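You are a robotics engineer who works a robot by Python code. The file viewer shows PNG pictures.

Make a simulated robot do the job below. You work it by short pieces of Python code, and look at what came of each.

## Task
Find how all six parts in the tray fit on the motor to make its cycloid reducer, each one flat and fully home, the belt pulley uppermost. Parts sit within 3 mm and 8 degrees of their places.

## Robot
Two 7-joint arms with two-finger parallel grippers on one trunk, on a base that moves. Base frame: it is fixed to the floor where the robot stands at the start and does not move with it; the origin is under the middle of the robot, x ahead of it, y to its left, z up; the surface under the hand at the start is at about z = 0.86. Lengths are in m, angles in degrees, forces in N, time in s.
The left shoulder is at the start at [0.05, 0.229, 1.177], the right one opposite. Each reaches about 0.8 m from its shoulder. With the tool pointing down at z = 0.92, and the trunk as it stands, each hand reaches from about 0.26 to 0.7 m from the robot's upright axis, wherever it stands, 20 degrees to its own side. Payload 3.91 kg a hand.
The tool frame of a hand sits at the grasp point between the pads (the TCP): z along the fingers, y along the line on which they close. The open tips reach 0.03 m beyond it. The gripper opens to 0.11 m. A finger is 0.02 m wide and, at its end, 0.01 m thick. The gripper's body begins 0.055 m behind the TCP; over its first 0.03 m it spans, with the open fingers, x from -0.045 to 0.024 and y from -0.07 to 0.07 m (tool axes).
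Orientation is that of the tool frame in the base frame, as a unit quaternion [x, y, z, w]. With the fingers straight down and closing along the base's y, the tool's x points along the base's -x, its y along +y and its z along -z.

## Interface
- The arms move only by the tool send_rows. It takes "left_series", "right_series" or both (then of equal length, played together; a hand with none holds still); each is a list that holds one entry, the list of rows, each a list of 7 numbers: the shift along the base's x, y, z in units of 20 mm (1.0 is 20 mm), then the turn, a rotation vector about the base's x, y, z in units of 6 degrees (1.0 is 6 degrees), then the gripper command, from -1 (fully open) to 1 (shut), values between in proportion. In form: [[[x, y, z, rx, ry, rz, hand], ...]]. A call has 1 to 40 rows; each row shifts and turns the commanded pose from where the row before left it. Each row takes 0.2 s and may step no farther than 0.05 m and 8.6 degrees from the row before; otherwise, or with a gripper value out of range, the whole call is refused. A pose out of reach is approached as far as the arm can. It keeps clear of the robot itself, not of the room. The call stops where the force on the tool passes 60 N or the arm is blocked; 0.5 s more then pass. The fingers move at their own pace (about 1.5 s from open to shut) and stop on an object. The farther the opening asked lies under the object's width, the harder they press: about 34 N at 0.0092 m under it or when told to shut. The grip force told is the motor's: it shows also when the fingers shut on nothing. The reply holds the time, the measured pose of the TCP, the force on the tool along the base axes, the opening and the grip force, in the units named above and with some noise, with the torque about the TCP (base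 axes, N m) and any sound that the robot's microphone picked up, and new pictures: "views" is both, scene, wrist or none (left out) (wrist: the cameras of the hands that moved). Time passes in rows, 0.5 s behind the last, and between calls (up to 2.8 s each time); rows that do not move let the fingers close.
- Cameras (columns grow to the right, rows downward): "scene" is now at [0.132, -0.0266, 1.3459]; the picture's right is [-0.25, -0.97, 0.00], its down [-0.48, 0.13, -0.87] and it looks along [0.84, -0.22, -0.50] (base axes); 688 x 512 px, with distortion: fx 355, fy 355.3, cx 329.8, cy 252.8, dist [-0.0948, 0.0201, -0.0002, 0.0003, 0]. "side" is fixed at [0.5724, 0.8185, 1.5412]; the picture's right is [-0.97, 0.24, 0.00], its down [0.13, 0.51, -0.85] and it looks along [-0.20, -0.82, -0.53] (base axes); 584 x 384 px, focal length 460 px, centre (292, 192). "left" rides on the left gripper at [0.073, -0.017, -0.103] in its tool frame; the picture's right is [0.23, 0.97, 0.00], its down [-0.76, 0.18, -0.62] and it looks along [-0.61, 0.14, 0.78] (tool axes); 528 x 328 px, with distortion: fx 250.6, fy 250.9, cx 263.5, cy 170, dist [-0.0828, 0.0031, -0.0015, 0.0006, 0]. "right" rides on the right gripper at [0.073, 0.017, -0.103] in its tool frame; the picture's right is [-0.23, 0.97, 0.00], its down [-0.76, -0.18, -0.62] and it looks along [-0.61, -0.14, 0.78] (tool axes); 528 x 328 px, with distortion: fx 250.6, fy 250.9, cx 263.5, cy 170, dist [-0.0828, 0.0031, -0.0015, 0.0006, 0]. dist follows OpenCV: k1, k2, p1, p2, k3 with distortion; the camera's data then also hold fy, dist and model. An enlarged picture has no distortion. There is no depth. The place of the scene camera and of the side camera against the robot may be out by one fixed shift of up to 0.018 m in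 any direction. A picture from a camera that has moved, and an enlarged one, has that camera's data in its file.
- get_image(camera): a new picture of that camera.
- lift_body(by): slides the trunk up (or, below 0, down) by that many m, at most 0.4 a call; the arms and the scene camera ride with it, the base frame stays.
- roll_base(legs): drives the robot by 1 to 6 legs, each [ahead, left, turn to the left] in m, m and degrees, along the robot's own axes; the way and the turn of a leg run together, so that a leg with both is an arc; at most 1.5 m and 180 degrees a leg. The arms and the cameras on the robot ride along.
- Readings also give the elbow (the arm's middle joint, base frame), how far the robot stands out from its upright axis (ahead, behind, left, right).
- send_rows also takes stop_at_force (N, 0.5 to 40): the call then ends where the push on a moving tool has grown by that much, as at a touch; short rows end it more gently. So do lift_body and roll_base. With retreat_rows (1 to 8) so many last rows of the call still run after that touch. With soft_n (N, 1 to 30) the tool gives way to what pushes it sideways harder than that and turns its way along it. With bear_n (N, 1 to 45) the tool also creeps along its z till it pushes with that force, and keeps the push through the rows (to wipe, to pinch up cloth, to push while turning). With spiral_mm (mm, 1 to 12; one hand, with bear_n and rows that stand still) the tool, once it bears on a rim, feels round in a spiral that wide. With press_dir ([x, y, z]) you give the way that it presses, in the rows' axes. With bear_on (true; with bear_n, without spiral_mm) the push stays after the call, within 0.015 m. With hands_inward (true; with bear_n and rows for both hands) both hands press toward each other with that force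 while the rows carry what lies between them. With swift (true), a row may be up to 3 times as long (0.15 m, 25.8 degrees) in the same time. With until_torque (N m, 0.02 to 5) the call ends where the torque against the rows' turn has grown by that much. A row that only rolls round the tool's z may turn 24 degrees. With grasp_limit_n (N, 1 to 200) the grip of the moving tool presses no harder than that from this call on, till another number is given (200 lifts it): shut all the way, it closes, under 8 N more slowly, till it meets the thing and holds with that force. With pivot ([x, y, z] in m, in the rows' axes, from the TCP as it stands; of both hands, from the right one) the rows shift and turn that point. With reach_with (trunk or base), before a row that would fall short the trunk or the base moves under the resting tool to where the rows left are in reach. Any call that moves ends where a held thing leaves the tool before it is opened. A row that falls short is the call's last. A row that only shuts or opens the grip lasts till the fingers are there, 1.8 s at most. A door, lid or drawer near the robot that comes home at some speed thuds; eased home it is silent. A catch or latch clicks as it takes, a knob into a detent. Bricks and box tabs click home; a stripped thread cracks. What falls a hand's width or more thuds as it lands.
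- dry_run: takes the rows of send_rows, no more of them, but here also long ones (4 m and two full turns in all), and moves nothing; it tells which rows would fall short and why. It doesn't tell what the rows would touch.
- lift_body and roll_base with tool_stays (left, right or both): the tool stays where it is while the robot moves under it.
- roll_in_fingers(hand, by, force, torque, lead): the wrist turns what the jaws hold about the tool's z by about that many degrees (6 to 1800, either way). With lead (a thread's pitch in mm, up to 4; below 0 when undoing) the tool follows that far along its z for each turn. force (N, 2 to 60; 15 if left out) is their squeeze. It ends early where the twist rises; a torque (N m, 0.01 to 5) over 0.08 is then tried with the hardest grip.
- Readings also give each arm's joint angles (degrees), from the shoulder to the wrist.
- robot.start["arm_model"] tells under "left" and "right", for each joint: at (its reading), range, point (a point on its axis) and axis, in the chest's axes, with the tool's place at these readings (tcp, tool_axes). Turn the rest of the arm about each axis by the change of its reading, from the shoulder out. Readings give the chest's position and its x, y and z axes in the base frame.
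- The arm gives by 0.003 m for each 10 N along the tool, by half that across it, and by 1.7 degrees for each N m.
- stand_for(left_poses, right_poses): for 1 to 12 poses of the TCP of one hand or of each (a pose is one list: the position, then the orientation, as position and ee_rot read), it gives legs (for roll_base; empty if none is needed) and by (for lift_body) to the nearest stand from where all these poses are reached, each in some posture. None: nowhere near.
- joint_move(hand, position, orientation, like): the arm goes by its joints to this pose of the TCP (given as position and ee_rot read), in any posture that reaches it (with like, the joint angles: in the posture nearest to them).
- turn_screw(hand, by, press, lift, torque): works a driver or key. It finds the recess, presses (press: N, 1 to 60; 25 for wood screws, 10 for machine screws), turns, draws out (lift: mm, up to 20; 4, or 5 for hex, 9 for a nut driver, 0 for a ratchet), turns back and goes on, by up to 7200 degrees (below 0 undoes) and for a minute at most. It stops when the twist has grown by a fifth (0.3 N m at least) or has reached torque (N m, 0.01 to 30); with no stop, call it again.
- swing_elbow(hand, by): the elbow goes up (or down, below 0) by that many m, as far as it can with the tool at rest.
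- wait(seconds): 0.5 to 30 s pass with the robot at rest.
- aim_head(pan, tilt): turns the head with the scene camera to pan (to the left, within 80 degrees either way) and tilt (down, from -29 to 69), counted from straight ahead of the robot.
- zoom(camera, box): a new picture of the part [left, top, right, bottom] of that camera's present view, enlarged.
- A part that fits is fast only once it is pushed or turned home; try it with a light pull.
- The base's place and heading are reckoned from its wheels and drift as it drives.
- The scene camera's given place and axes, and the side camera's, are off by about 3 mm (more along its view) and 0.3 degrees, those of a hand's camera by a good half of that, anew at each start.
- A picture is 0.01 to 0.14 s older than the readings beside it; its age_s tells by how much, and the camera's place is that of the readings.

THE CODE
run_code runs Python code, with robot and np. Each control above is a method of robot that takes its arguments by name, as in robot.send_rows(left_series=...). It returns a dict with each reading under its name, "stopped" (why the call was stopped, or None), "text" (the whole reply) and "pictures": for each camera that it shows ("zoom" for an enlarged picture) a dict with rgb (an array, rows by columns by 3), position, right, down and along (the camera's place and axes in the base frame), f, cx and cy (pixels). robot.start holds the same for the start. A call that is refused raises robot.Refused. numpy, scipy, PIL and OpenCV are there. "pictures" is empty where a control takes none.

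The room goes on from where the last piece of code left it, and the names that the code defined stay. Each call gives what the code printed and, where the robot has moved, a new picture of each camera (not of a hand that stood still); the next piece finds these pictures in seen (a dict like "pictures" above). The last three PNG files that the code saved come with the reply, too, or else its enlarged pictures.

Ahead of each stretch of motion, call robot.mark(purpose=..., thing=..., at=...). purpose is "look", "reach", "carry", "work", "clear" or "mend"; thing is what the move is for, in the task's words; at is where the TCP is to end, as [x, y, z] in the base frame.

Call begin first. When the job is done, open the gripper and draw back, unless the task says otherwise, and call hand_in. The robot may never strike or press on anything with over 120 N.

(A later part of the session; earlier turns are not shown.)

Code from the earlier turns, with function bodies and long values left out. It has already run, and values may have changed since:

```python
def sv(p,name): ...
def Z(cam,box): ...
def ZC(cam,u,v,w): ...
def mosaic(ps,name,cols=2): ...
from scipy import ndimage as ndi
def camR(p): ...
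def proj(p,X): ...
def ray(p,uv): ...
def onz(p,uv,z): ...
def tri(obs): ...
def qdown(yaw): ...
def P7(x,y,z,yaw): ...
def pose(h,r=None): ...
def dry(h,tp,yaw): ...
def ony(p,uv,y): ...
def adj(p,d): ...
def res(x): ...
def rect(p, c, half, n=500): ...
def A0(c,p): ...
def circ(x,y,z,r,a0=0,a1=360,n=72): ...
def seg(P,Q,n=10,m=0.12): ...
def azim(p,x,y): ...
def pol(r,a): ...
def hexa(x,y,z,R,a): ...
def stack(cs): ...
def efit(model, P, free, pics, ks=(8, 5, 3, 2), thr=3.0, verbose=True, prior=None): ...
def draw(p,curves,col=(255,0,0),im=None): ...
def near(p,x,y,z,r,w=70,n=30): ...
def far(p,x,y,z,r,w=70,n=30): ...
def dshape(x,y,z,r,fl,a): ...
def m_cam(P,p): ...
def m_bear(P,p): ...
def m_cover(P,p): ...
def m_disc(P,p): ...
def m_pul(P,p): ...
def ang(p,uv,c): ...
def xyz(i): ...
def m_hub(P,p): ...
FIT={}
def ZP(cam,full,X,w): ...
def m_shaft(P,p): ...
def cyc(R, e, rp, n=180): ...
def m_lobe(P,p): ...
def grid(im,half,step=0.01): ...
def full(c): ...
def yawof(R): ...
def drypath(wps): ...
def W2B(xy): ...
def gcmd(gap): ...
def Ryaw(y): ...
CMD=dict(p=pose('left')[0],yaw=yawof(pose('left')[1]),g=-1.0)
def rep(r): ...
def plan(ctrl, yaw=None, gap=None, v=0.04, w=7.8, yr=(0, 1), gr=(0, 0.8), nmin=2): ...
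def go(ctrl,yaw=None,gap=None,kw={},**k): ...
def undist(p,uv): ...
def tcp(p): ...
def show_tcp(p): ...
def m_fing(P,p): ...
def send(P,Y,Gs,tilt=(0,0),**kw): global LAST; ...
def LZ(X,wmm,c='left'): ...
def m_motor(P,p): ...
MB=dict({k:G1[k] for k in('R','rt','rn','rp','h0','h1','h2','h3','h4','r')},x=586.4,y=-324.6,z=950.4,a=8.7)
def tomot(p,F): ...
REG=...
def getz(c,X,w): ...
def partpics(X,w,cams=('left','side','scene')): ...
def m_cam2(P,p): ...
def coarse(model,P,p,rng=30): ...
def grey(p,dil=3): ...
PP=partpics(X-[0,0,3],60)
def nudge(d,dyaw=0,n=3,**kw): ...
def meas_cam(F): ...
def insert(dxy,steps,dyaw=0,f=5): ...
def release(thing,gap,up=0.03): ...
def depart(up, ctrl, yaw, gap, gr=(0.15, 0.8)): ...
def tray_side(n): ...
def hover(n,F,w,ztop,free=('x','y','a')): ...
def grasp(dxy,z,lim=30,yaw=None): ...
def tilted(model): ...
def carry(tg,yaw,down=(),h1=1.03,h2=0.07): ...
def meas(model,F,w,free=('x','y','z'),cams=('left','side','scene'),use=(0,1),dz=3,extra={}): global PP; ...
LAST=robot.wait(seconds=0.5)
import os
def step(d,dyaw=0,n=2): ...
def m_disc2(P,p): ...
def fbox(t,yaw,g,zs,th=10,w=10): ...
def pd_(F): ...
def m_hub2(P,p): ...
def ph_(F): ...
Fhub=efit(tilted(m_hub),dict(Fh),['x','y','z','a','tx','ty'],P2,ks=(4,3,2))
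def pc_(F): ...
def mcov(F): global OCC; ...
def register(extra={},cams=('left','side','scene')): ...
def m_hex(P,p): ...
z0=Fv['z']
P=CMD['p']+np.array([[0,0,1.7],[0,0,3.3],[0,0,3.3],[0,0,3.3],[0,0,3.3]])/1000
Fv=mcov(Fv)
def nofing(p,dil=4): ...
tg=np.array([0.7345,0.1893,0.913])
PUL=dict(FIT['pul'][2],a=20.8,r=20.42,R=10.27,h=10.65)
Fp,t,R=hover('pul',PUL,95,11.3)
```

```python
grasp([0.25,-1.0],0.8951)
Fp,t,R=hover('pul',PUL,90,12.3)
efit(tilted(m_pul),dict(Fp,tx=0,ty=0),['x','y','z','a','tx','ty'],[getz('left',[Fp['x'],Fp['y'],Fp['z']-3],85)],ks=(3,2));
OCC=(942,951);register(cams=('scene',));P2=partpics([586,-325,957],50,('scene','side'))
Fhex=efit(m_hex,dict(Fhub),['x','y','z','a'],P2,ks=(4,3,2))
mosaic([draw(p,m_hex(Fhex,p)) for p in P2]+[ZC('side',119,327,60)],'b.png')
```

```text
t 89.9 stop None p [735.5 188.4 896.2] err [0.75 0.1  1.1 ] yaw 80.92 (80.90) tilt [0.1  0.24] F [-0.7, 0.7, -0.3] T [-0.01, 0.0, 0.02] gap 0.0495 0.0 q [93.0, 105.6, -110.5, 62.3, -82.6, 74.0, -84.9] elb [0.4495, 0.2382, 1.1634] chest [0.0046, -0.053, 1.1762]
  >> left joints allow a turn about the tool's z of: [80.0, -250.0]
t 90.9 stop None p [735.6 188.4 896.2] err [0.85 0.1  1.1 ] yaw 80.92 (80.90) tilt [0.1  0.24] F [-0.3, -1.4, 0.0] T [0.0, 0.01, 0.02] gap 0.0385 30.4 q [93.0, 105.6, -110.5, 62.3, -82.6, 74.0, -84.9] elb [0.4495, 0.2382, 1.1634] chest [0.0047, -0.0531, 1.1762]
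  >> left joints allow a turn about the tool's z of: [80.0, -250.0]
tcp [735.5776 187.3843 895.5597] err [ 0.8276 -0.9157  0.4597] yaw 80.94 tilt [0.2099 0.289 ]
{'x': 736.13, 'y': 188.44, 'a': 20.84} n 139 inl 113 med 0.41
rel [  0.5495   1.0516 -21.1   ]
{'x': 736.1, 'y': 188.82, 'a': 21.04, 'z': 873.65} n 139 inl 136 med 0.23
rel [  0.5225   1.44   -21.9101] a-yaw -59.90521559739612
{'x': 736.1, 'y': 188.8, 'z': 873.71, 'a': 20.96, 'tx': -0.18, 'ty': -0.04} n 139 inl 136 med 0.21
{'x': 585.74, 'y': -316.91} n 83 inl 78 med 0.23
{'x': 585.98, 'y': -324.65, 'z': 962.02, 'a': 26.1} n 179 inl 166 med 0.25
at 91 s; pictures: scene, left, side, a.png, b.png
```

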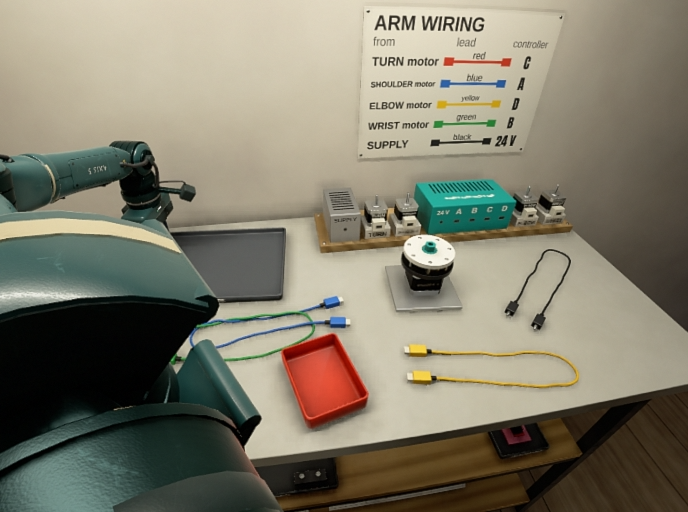

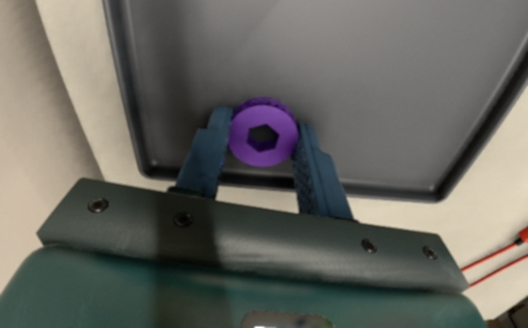

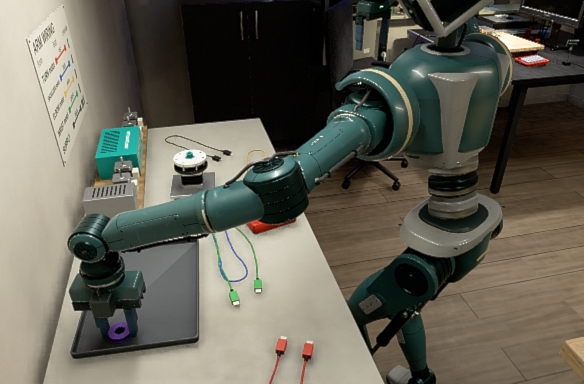

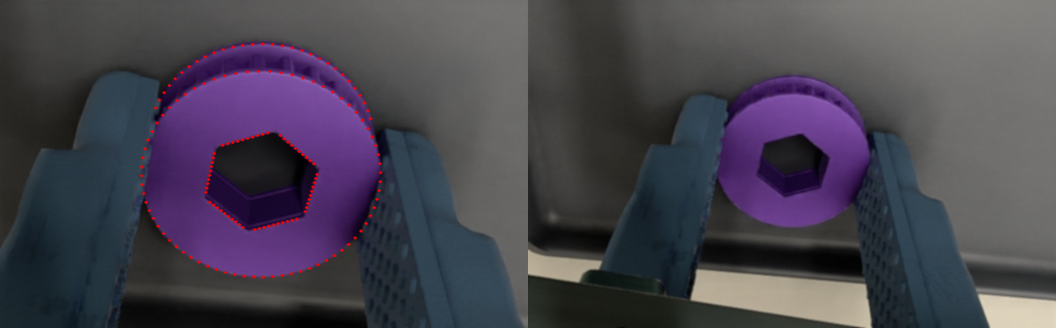

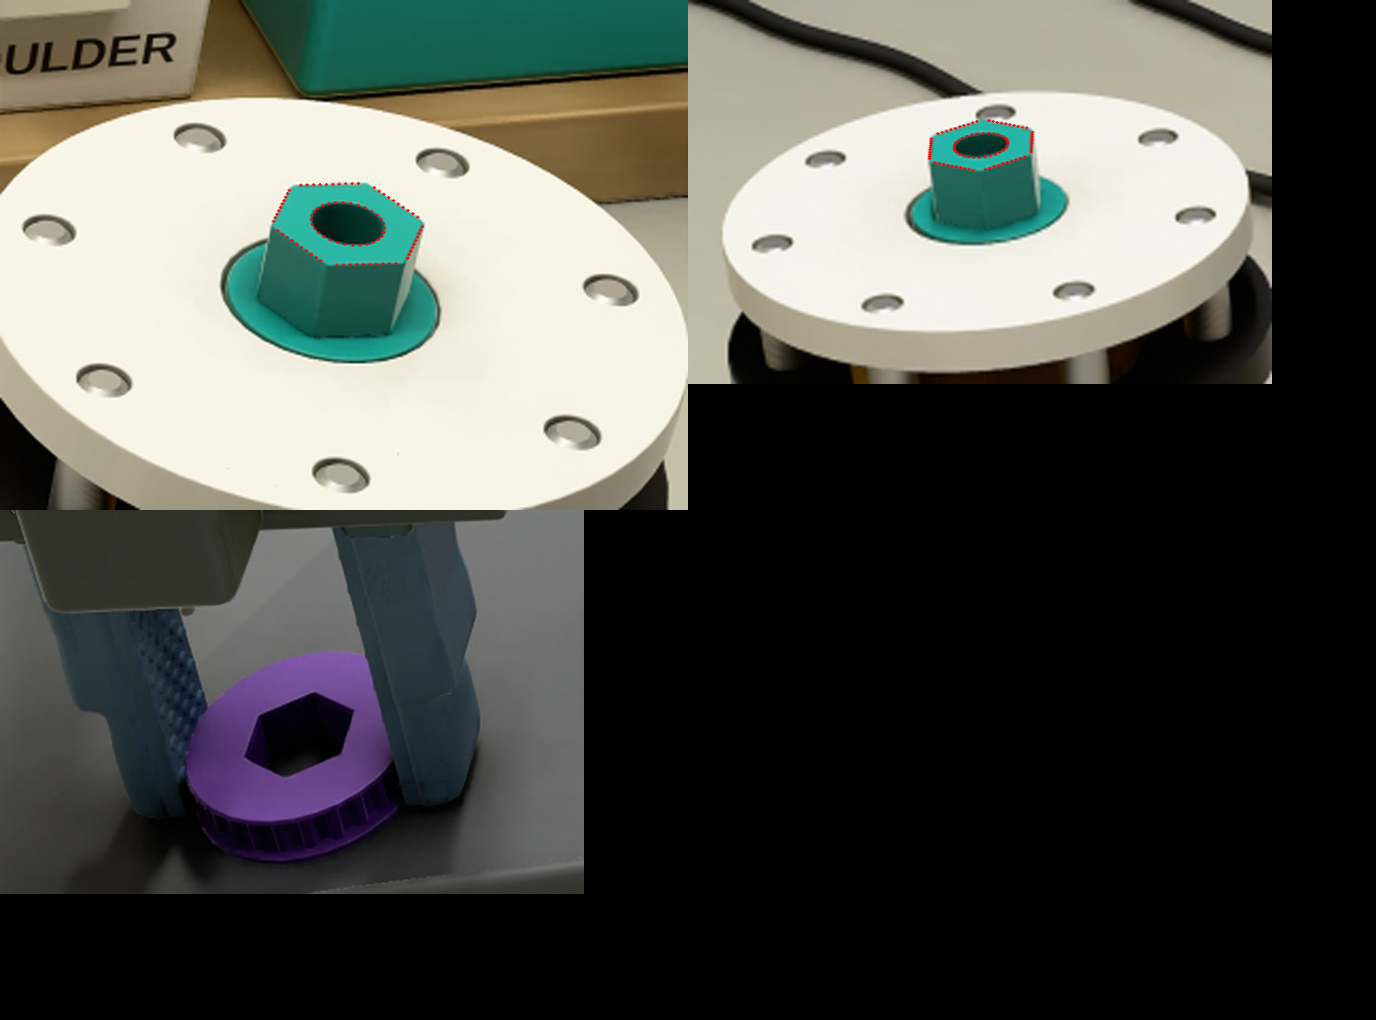

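```python
FCV=dict(Fv,x=586.5,y=-324.61,z=950.15,a=8.53)
def m_cov0(P,p): 
    cs=m_cover(P,p);return cs[:2]+cs[3:]
REG['left']=dict(MB,x=584.9,y=-321.8,z=950.9,a=8.8)
def register(extra={},cams=('left','side','scene')):
    ims=[]
    for c in cams:
        F=dict(FCV,**{k:REG[c][k]+FCV[k]-MB[k] for k in 'xyza'});p=grey(getz(c,[F['x'],F['y'],F['z']-4],{'left':165,'side':125,'scene':125}[c]))
        if c=='left': F=coarse(m_cov0,F,p,12)
        F=efit(m_cov0,F,['x','y','z','a'] if c=='left' else ['x','y'],[p],ks=(3,2,2))
        REG[c].update({k:F[k]-FCV[k]+MB[k] for k in 'xyza'});ims.append(draw(p,m_cov0(F,p)))
    return ims
robot.mark(purpose='carry',thing='belt pulley',at=[0.5847,-0.324,0.985])
carry(np.array([0.5833,-0.32305,1.0005]),85.8,down=(4,3),h1=1.06,h2=0.06)
TP=np.array([585.98,-324.65])
def mpul(F):
    F=meas(m_pul,F,85,free=('x','y','z','a'),use=(0,1,2),dz=5)
    print('off',F['x']-TP[0],F['y']-TP[1],'ang',F['a']-25.9,'top over hex top',F['z']-962.05,'K',np.array([F['x'],F['y'],F['z']])-CMD['p']*1000);return F
Fp=mpul(dict(PUL,x=TP[0],y=TP[1],z=977.9,a=25.9))
```

```text
t 95.3 stop None p [ 583.9 -323.  1002.1] err [0.6  0.05 1.6 ] yaw 86.03 (85.80) tilt [ 0.08 -0.08] F [-0.1, 0.3, -0.8] T [-0.01, -0.05, 0.02] gap 0.0385 30.1 q [90.7, 52.5, -88.3, 78.0, -90.1, 92.2, -10.0] elb [0.5321, -0.0281, 1.1805] chest [0.0047, -0.0531, 1.1766]
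  >> left joints allow a turn about the tool's z of: [160.0, -180.0]
{'x': 584.55, 'y': -321.26, 'z': 951.83, 'a': 8.48} n 153 inl 126 med 0.27
{'x': 581.94, 'y': -336.25} n 178 inl 157 med 0.26
{'x': 585.85, 'y': -316.91} n 177 inl 171 med 0.25
coarse [ 585.9438 -324.4271  978.2413] [0.19, 0.35, 0.24]
{'x': 585.91, 'y': -324.61, 'z': 978.36, 'a': 22.13} n 302 inl 197 med 0.66
{'x': 585.93, 'y': -324.61, 'z': 978.38, 'a': 22.0, 'tx': -0.08, 'ty': 0.43} n 300 inl 208 med 0.56
off -0.048495447415234594 0.03850208795262233 ang -3.8987563030597165 top over hex top 16.331298917158165 K [  2.6315  -1.5615 -22.1187]
at 95 s; pictures: scene, left, side, a.png, b.png
```

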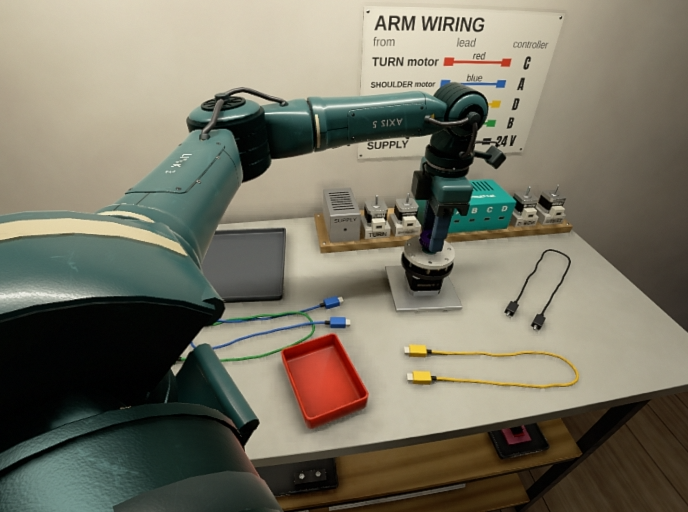

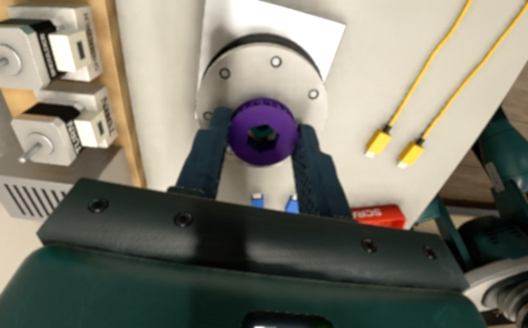

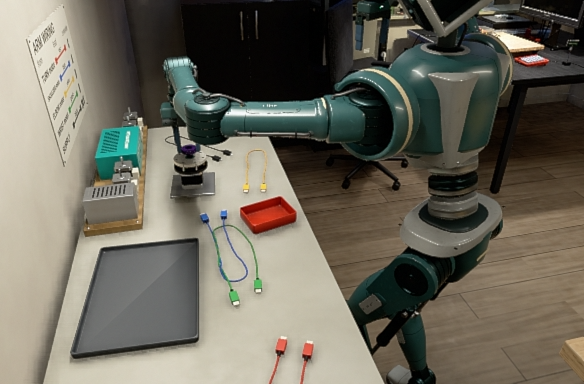

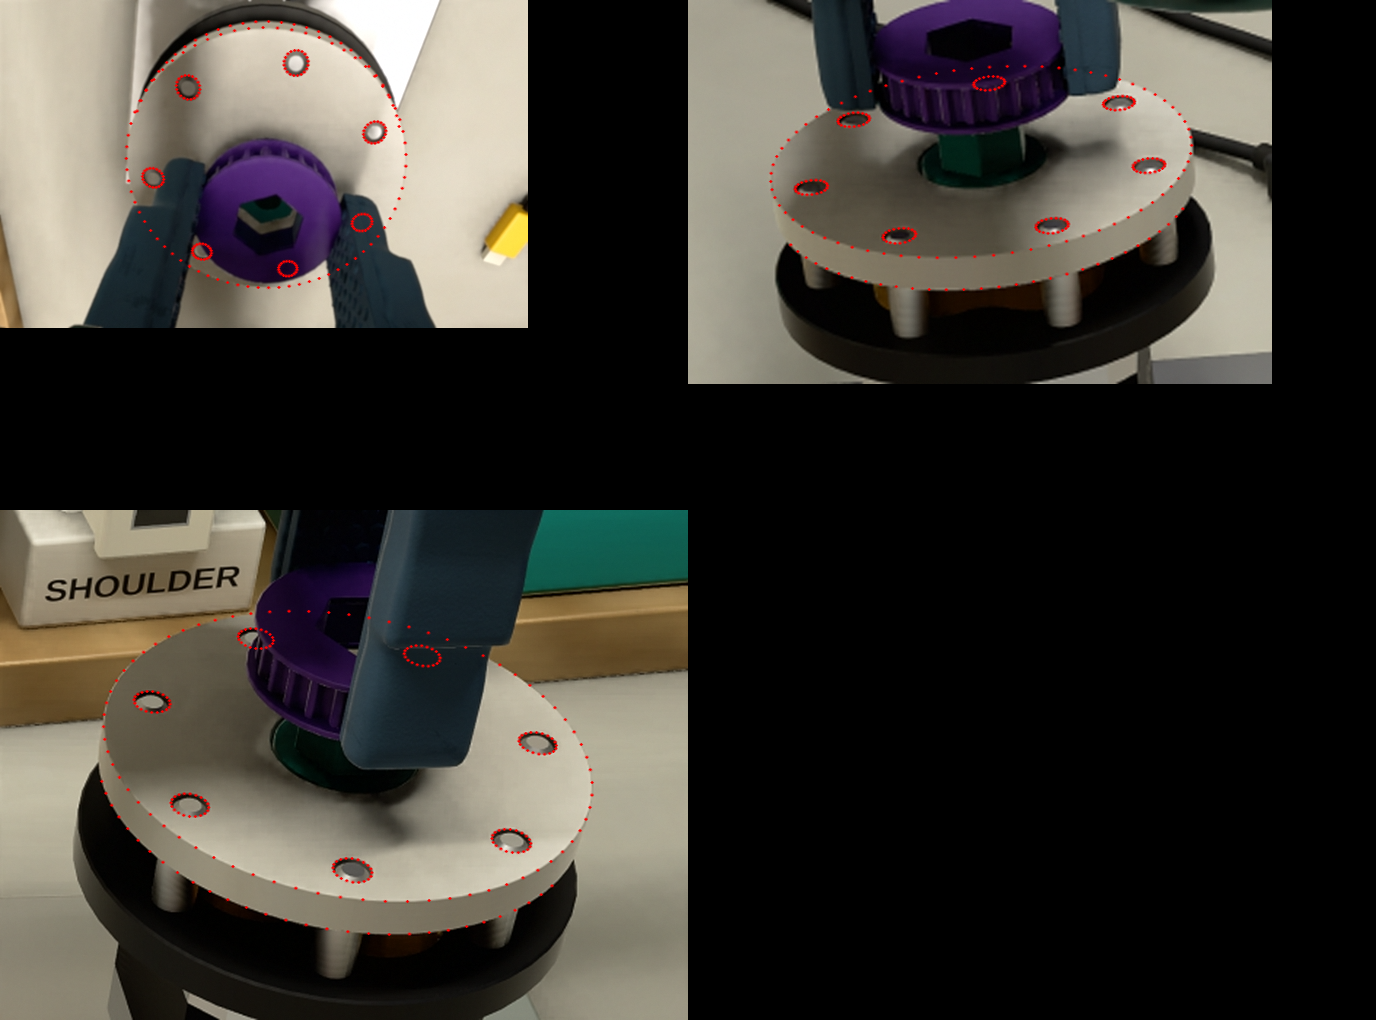

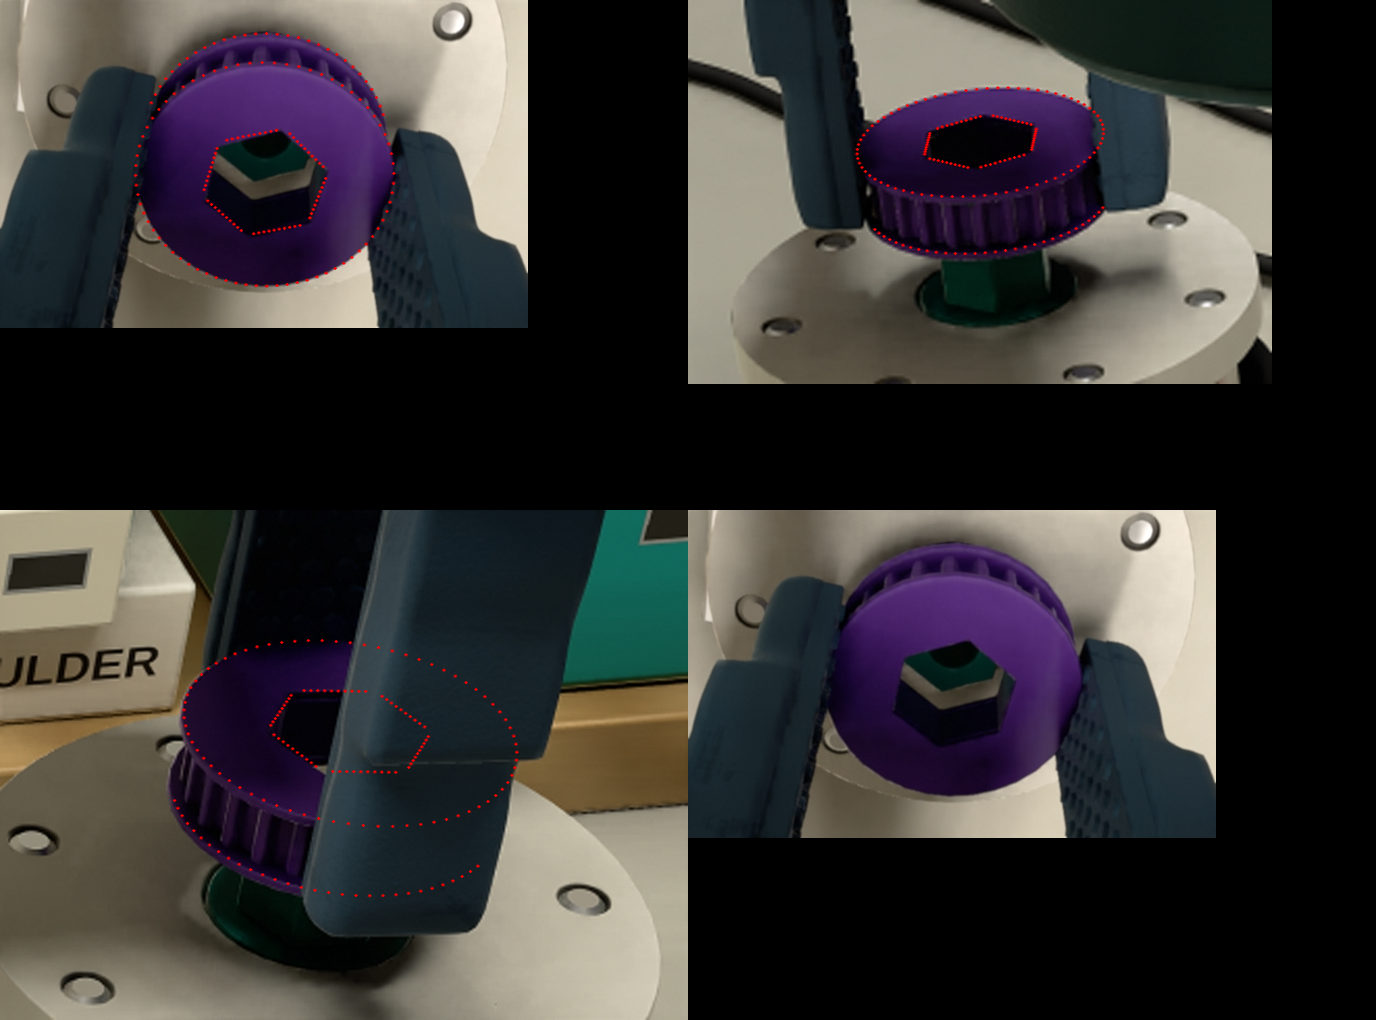

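```python
def m_pul(P,p):
    x,y,z=P['x'],P['y'],P['z']
    return [far(p,x,y,z,P['r'],95,50),near(p,x,y,z-P['h'],P['r'],60,30)]+hexa(x,y,z,P['R'],P['a'])
def m_hx(P,p): return hexa(P['x'],P['y'],P['z'],P['R'],P['a'])
Fp=efit(tilted(m_pul),dict(Fp,h=11.8),['x','y','z','a','h'],PP,ks=(5,3,2))
P3=partpics([Fp['x'],Fp['y'],Fp['z']-2],42,('left','side'))
for p in P3: 
    q=dict(p);q.pop('mask');efit(m_hx,Fp,['x','y','a'],[q],ks=(6,3,2),thr=1.5)
mosaic([draw(p,m_hex(Fhex,p),(0,255,0),draw(p,m_hx(Fp,p))) for p in P3]+P3,'a.png')
```

```text
{'x': 585.78, 'y': -324.27, 'z': 978.48, 'a': 26.66, 'h': 11.79} n 290 inl 187 med 0.7
{'x': 585.63, 'y': -324.21, 'a': 26.15} n 60 inl 46 med 0.48
{'x': 586.15, 'y': -324.31, 'a': 25.22} n 60 inl 57 med 0.32
at 95 s; pictures: a.png
```

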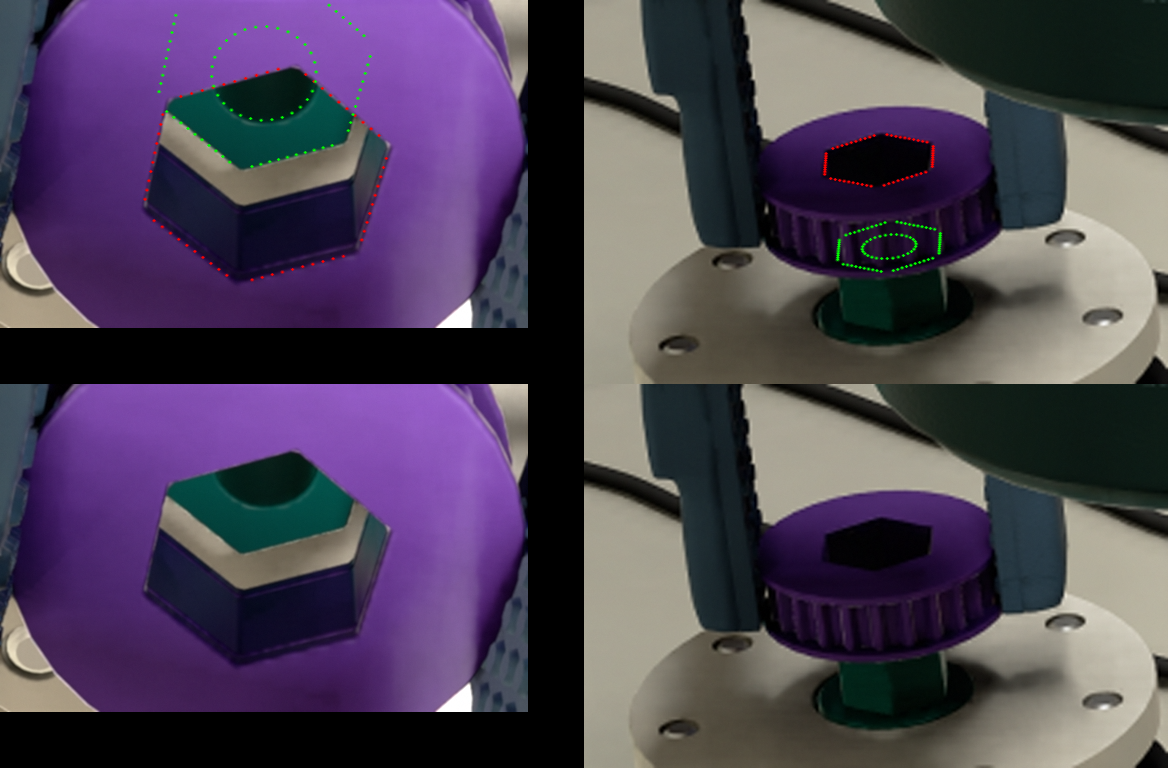

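```python
robot.mark(purpose='work',thing='belt pulley',at=[0.5847,-0.324,0.984])
insert([0.05,-0.25],[1.4,1.9,0],f=4)
Fp=mpul(dict(Fp,z=Fp['z']-3.3,a=25.9,tx=0,ty=0))
p=partpics([Fp['x'],Fp['y'],Fp['z']-4],42,('left',))[0];p.pop('mask')
def m_far(P,p): return [c for c in m_hx(P,p) if c[0][:,1].mean()>P['y']+3]
A=efit(m_far,dict(Fp,z=Fp['z']-11.8),['x','y'],[p],ks=(5,3,2));B=efit(m_far,Fhex,['x','y'],[p],ks=(5,3,2));print('hand camera',A['x']-B['x'],A['y']-B['y'])
sv(dict(rgb=draw(p,m_far(B,p),(0,255,0),draw(p,m_far(A,p)))),'a.png');os.remove('b.png')
```

```text
t 96.1 stop None p [ 584.3 -323.4  998.4] err [ 0.95 -0.1   1.2 ] yaw 86.03 (85.80) tilt [ 0.08 -0.08] F [-0.1, 0.6, 0.7] T [0.0, 0.0, 0.01] gap 0.0385 30.6 q [90.4, 52.5, -88.4, 78.1, -90.2, 91.8, -10.0] elb [0.5302, -0.0268, 1.1792] chest [0.0047, -0.0531, 1.1766]
  >> left joints allow a turn about the tool's z of: [160.0, -180.0]
{'x': 584.71, 'y': -321.86, 'z': 950.85, 'a': 8.47} n 167 inl 127 med 0.48
{'x': 581.97, 'y': -336.26} n 153 inl 138 med 0.45
{'x': 585.89, 'y': -316.92} n 175 inl 169 med 0.25
coarse [ 585.5646 -324.6484  974.5882] [0.13, 0.32, 0.31]
{'x': 585.62, 'y': -324.48, 'z': 974.97, 'a': 26.0} n 251 inl 185 med 0.48
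{'x': 585.61, 'y': -324.46, 'z': 974.94, 'a': 26.15, 'tx': -0.36, 'ty': 0.1} n 261 inl 194 med 0.48
off -0.3667614978965048 0.18861552044774044 ang 0.24854326348645372 top over hex top 12.891636693845953 K [  2.2632  -1.1614 -22.2584]
{'x': 585.45, 'y': -324.47} n 20 inl 20 med 0.03
{'x': 585.87, 'y': -324.53} n 20 inl 20 med 0.0
hand camera -0.41571441895916905 0.06429117472805501
at 96 s; pictures: scene, left, side, a.png
```

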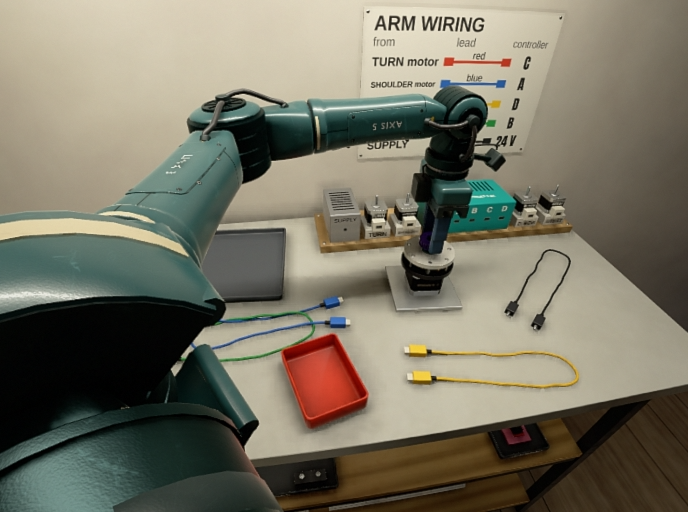

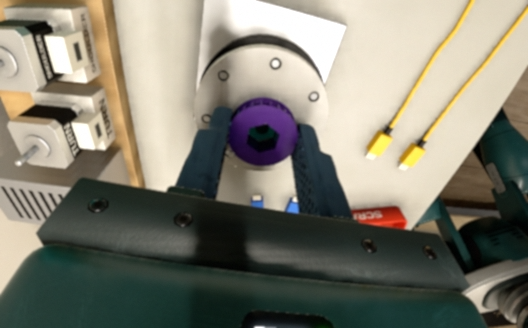

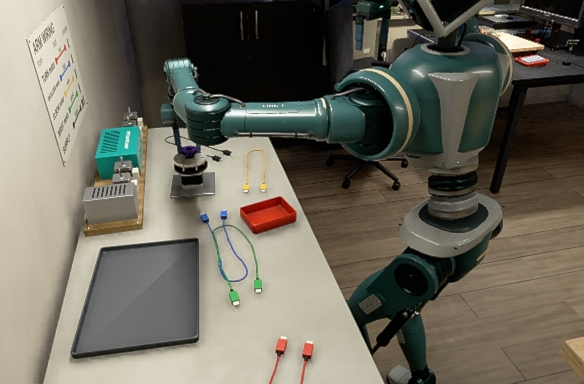

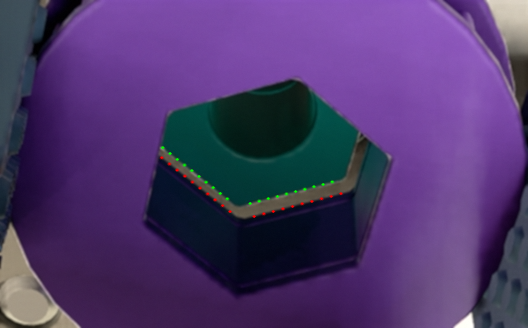

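```python
insert([0.3,-0.08],[0.5,1.9,3,3.2,3.2,3.0,0],f=7)
Fp=mpul(dict(Fp,z=LAST['left_position'][2]*1000-23.3,a=25.9,tx=0,ty=0));os.remove('a.png')
```

```text
t 97.7 stop None p [ 584.7 -324.1  986.4] err [ 1.05 -0.72  4.  ] yaw 86.03 (85.80) tilt [ 0.16 -0.17] F [-0.3, 0.8, 5.2] T [0.09, 0.0, 0.01] gap 0.0385 30.2 q [89.0, 52.4, -88.7, 77.9, -90.8, 90.3, -10.1] elb [0.5332, -0.0266, 1.1738] chest [0.0042, -0.0527, 1.1768]
  >> left joints allow a turn about the tool's z of: [160.0, -180.0]
{'x': 584.28, 'y': -322.35, 'z': 950.48, 'a': 8.55} n 180 inl 149 med 0.27
{'x': 582.06, 'y': -336.43} n 146 inl 134 med 0.26
{'x': 585.68, 'y': -316.82} n 180 inl 166 med 0.25
coarse [ 585.806  -324.7869  962.4678] [0.16, 0.22, 0.28]
{'x': 585.96, 'y': -324.69, 'z': 962.69, 'a': 26.03} n 279 inl 215 med 0.43
{'x': 585.99, 'y': -324.68, 'z': 962.68, 'a': 26.23, 'tx': -0.11, 'ty': 0.23} n 278 inl 218 med 0.46
off 0.012072268227939276 -0.03149227218722217 ang 0.32563334389628906 top over hex top 0.6342669752185657 K [  2.3421  -1.3015 -19.7157]
at 98 s; pictures: scene, left, side, b.png
```

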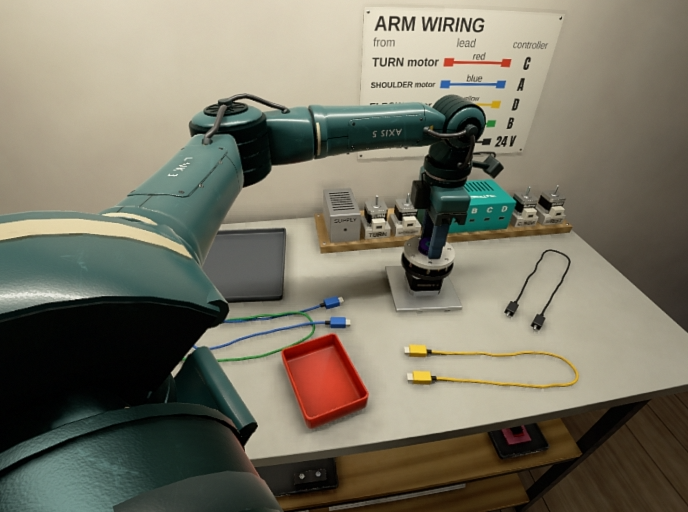

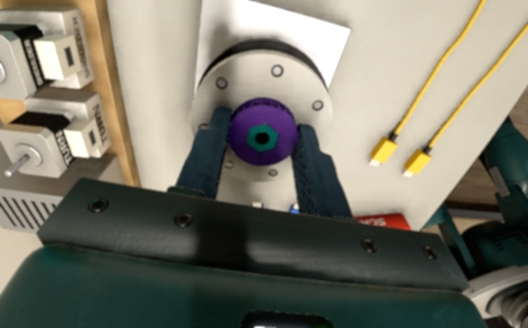

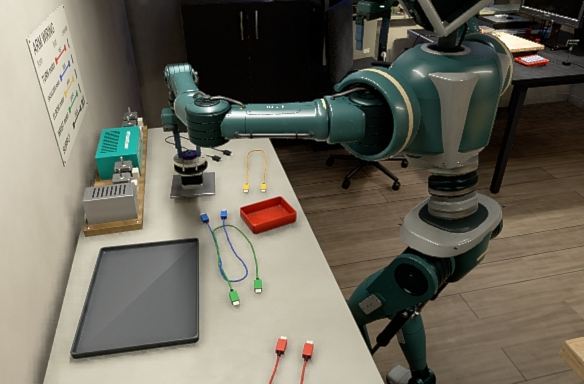

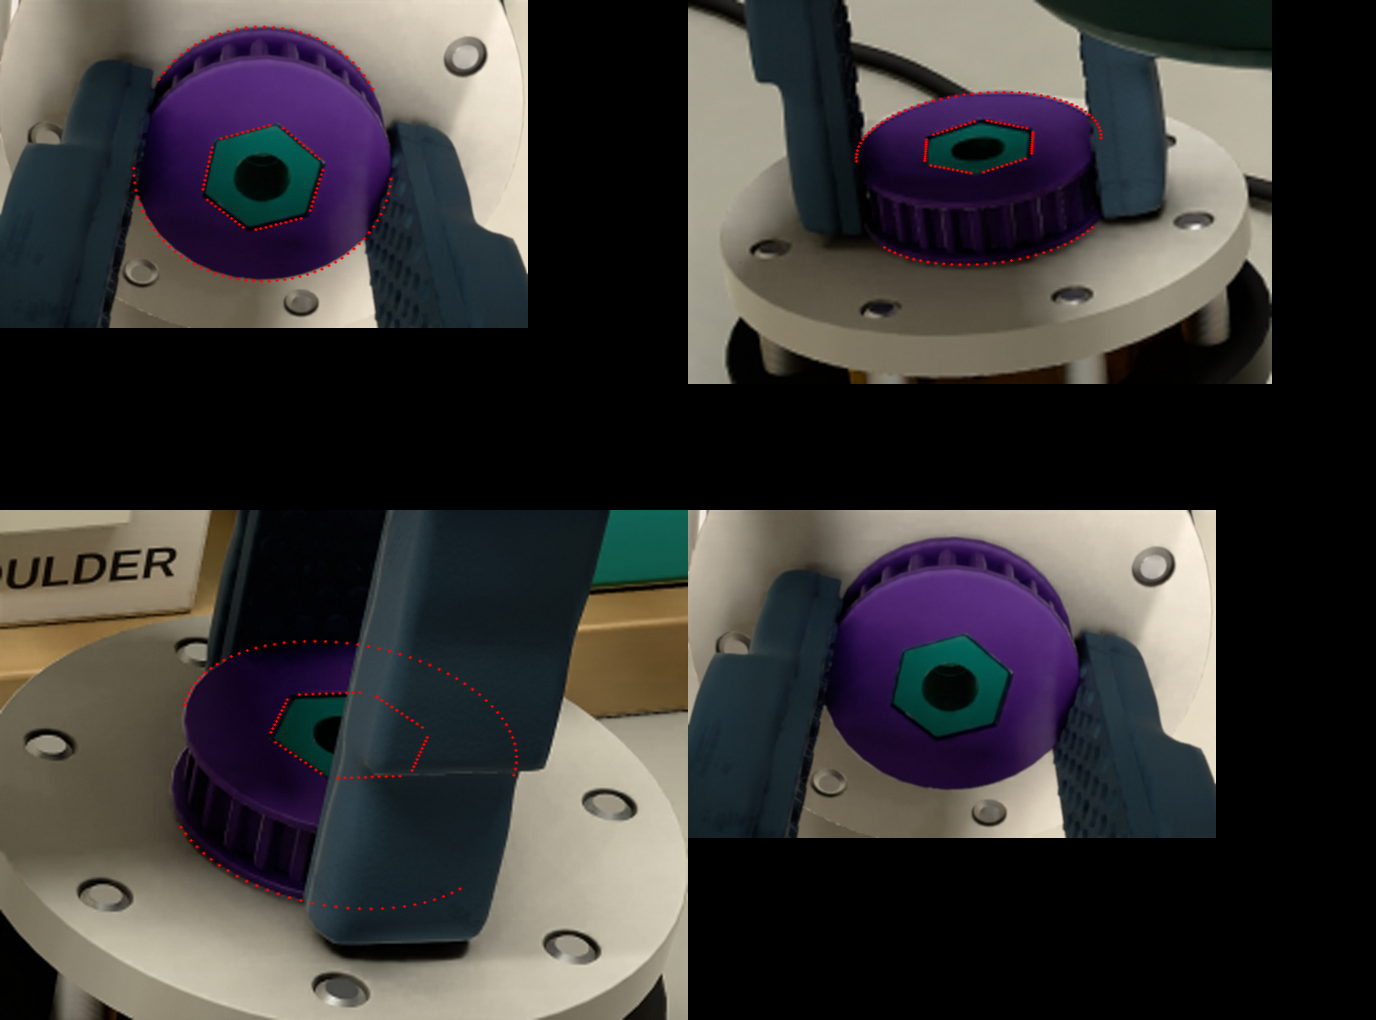

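```python
P=CMD['p']+np.array([[0,0,-1.3],[0,0,-2.6],[0,0,-3.9],[0,0,-5],[0,0,-5],[0,0,-5]])/1000
send(P,[CMD['yaw']]*6,[1.0]*6)
Fp=mpul(dict(Fp,tx=0,ty=0));os.remove('a.png')
```

```text
t 99.0 stop None p [ 584.7 -324.1  986.3] err [ 1.05 -0.72  8.9 ] yaw 86.11 (85.80) tilt [ 0.16 -0.17] F [1.1, 1.1, 14.7] T [0.14, 0.07, -0.03] gap 0.0385 29.8 q [88.9, 52.3, -88.6, 77.7, -90.9, 90.2, -10.2] elb [0.5332, -0.0266, 1.1738] chest [0.0043, -0.0531, 1.1765]
  >> left joints allow a turn about the tool's z of: [160.0, -180.0]
{'x': 584.21, 'y': -322.38, 'z': 950.5, 'a': 8.61} n 182 inl 153 med 0.27
{'x': 581.95, 'y': -336.26} n 149 inl 132 med 0.25
{'x': 585.77, 'y': -316.94} n 177 inl 171 med 0.25
coarse [ 585.9611 -324.9003  962.3735] [0.21, 0.43, 0.39]
{'x': 585.99, 'y': -324.81, 'z': 962.63, 'a': 26.19} n 277 inl 206 med 0.47
{'x': 586.01, 'y': -324.81, 'z': 962.64, 'a': 26.04, 'tx': -0.03, 'ty': 0.2} n 278 inl 200 med 0.48
off 0.027417339049293332 -0.15958189979636472 ang 0.14136424690008198 top over hex top 0.5900155381260674 K [  2.3574  -1.4296 -14.76  ]
at 99 s; pictures: scene, side, b.png
```

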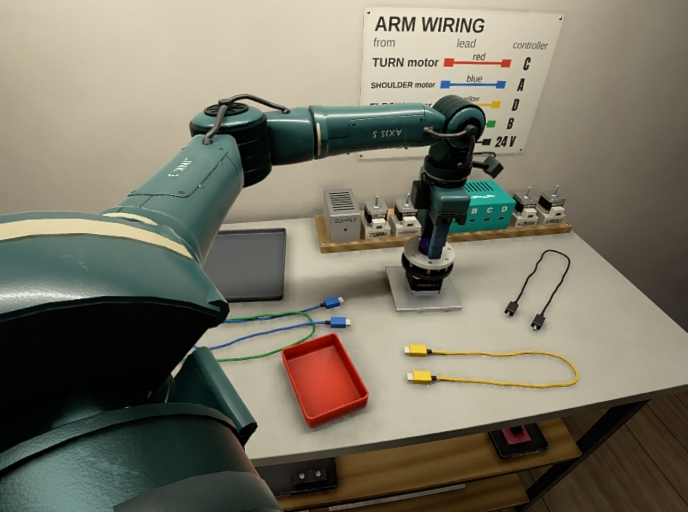

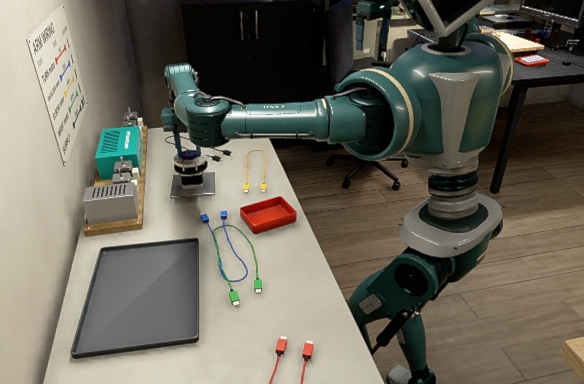

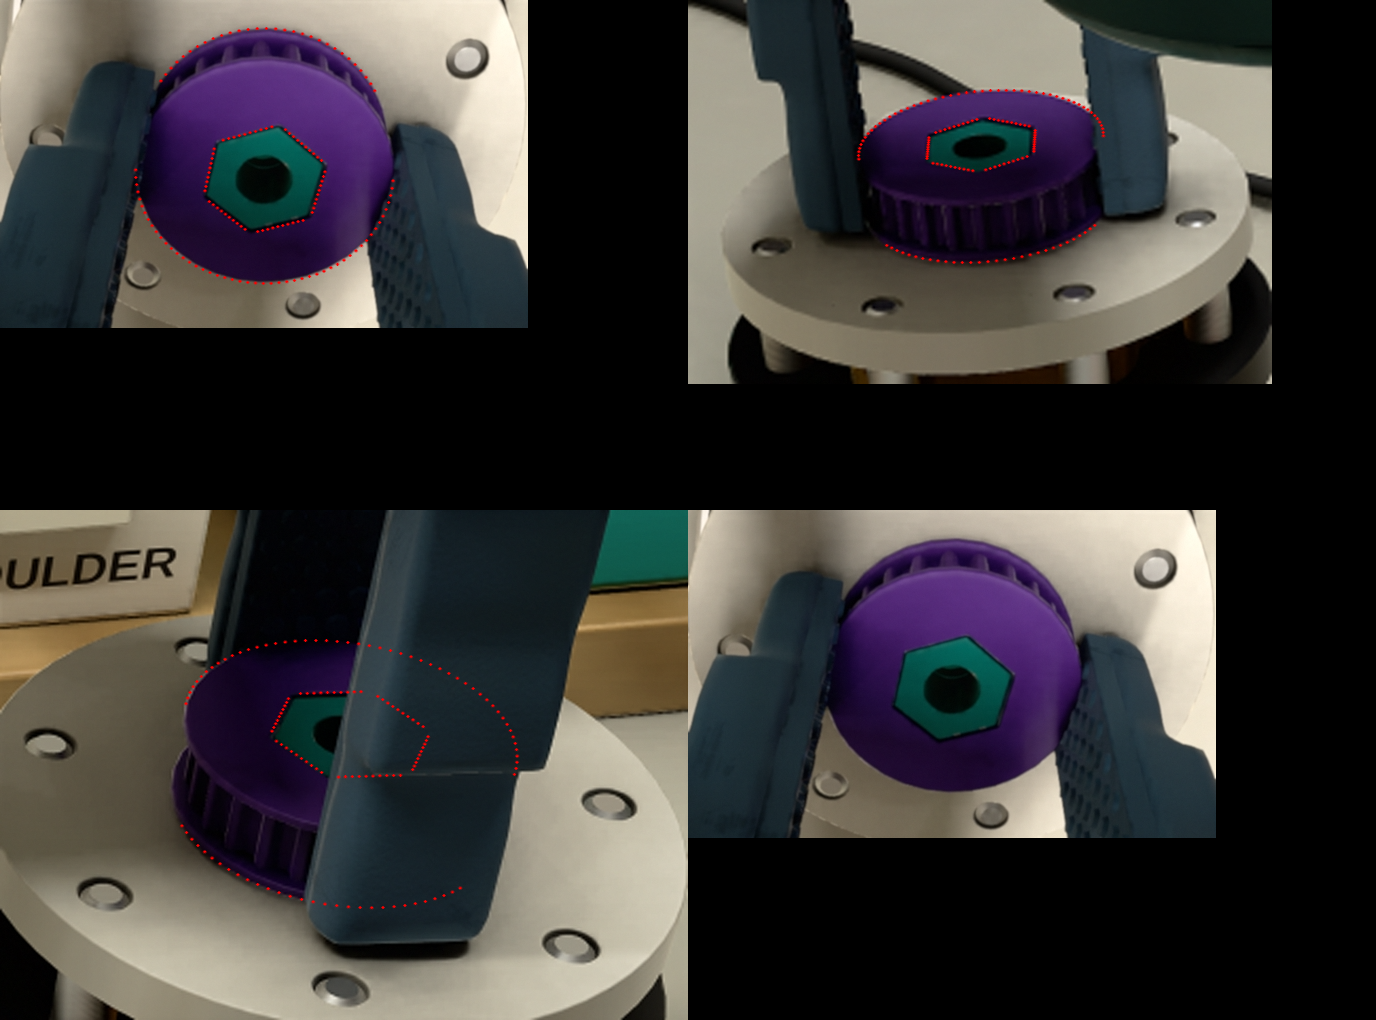

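```python
robot.mark(purpose='work',thing='belt pulley',at=[0.5847,-0.324,0.9885])
P=CMD['p']+np.array([[0,0,3.5],[0,0,7],[0,0,10],[0,0,10],[0,0,10],[0,0,10]])/1000
send(P,[CMD['yaw']]*6,[1.0]*6)
Fp=mpul(dict(Fp,z=LAST['left_position'][2]*1000-23.6,tx=0,ty=0));os.remove('a.png')
```

```text
t 100.3 stop None p [ 584.8 -324.4  987.7] err [ 1.15 -1.02  0.3 ] yaw 86.03 (85.80) tilt [ 0.08 -0.08] F [0.2, -0.1, -0.7] T [0.01, 0.02, -0.01] gap 0.0385 30.0 q [89.2, 52.4, -88.4, 77.9, -90.7, 90.8, -10.1] elb [0.5323, -0.0268, 1.1738] chest [0.0048, -0.0534, 1.1757]
  >> left joints allow a turn about the tool's z of: [160.0, -180.0]
{'x': 584.68, 'y': -321.54, 'z': 951.53, 'a': 8.54} n 183 inl 149 med 0.29
{'x': 581.97, 'y': -336.24} n 149 inl 134 med 0.26
{'x': 585.9, 'y': -316.92} n 178 inl 173 med 0.24
coarse [ 586.0806 -324.9538  964.6484] [0.17, 0.2, 0.2]
{'x': 586.04, 'y': -324.79, 'z': 964.74, 'a': 26.43} n 262 inl 198 med 0.46
{'x': 586.05, 'y': -324.79, 'z': 964.75, 'a': 26.38, 'tx': 0.03, 'ty': 0.08} n 262 inl 196 med 0.48
off 0.07070777682145035 -0.14135709570314248 ang 0.47861855958154464 top over hex top 2.695359383065693 K [  2.4007  -1.4114 -22.6546]
at 100 s; pictures: scene, side, b.png
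```

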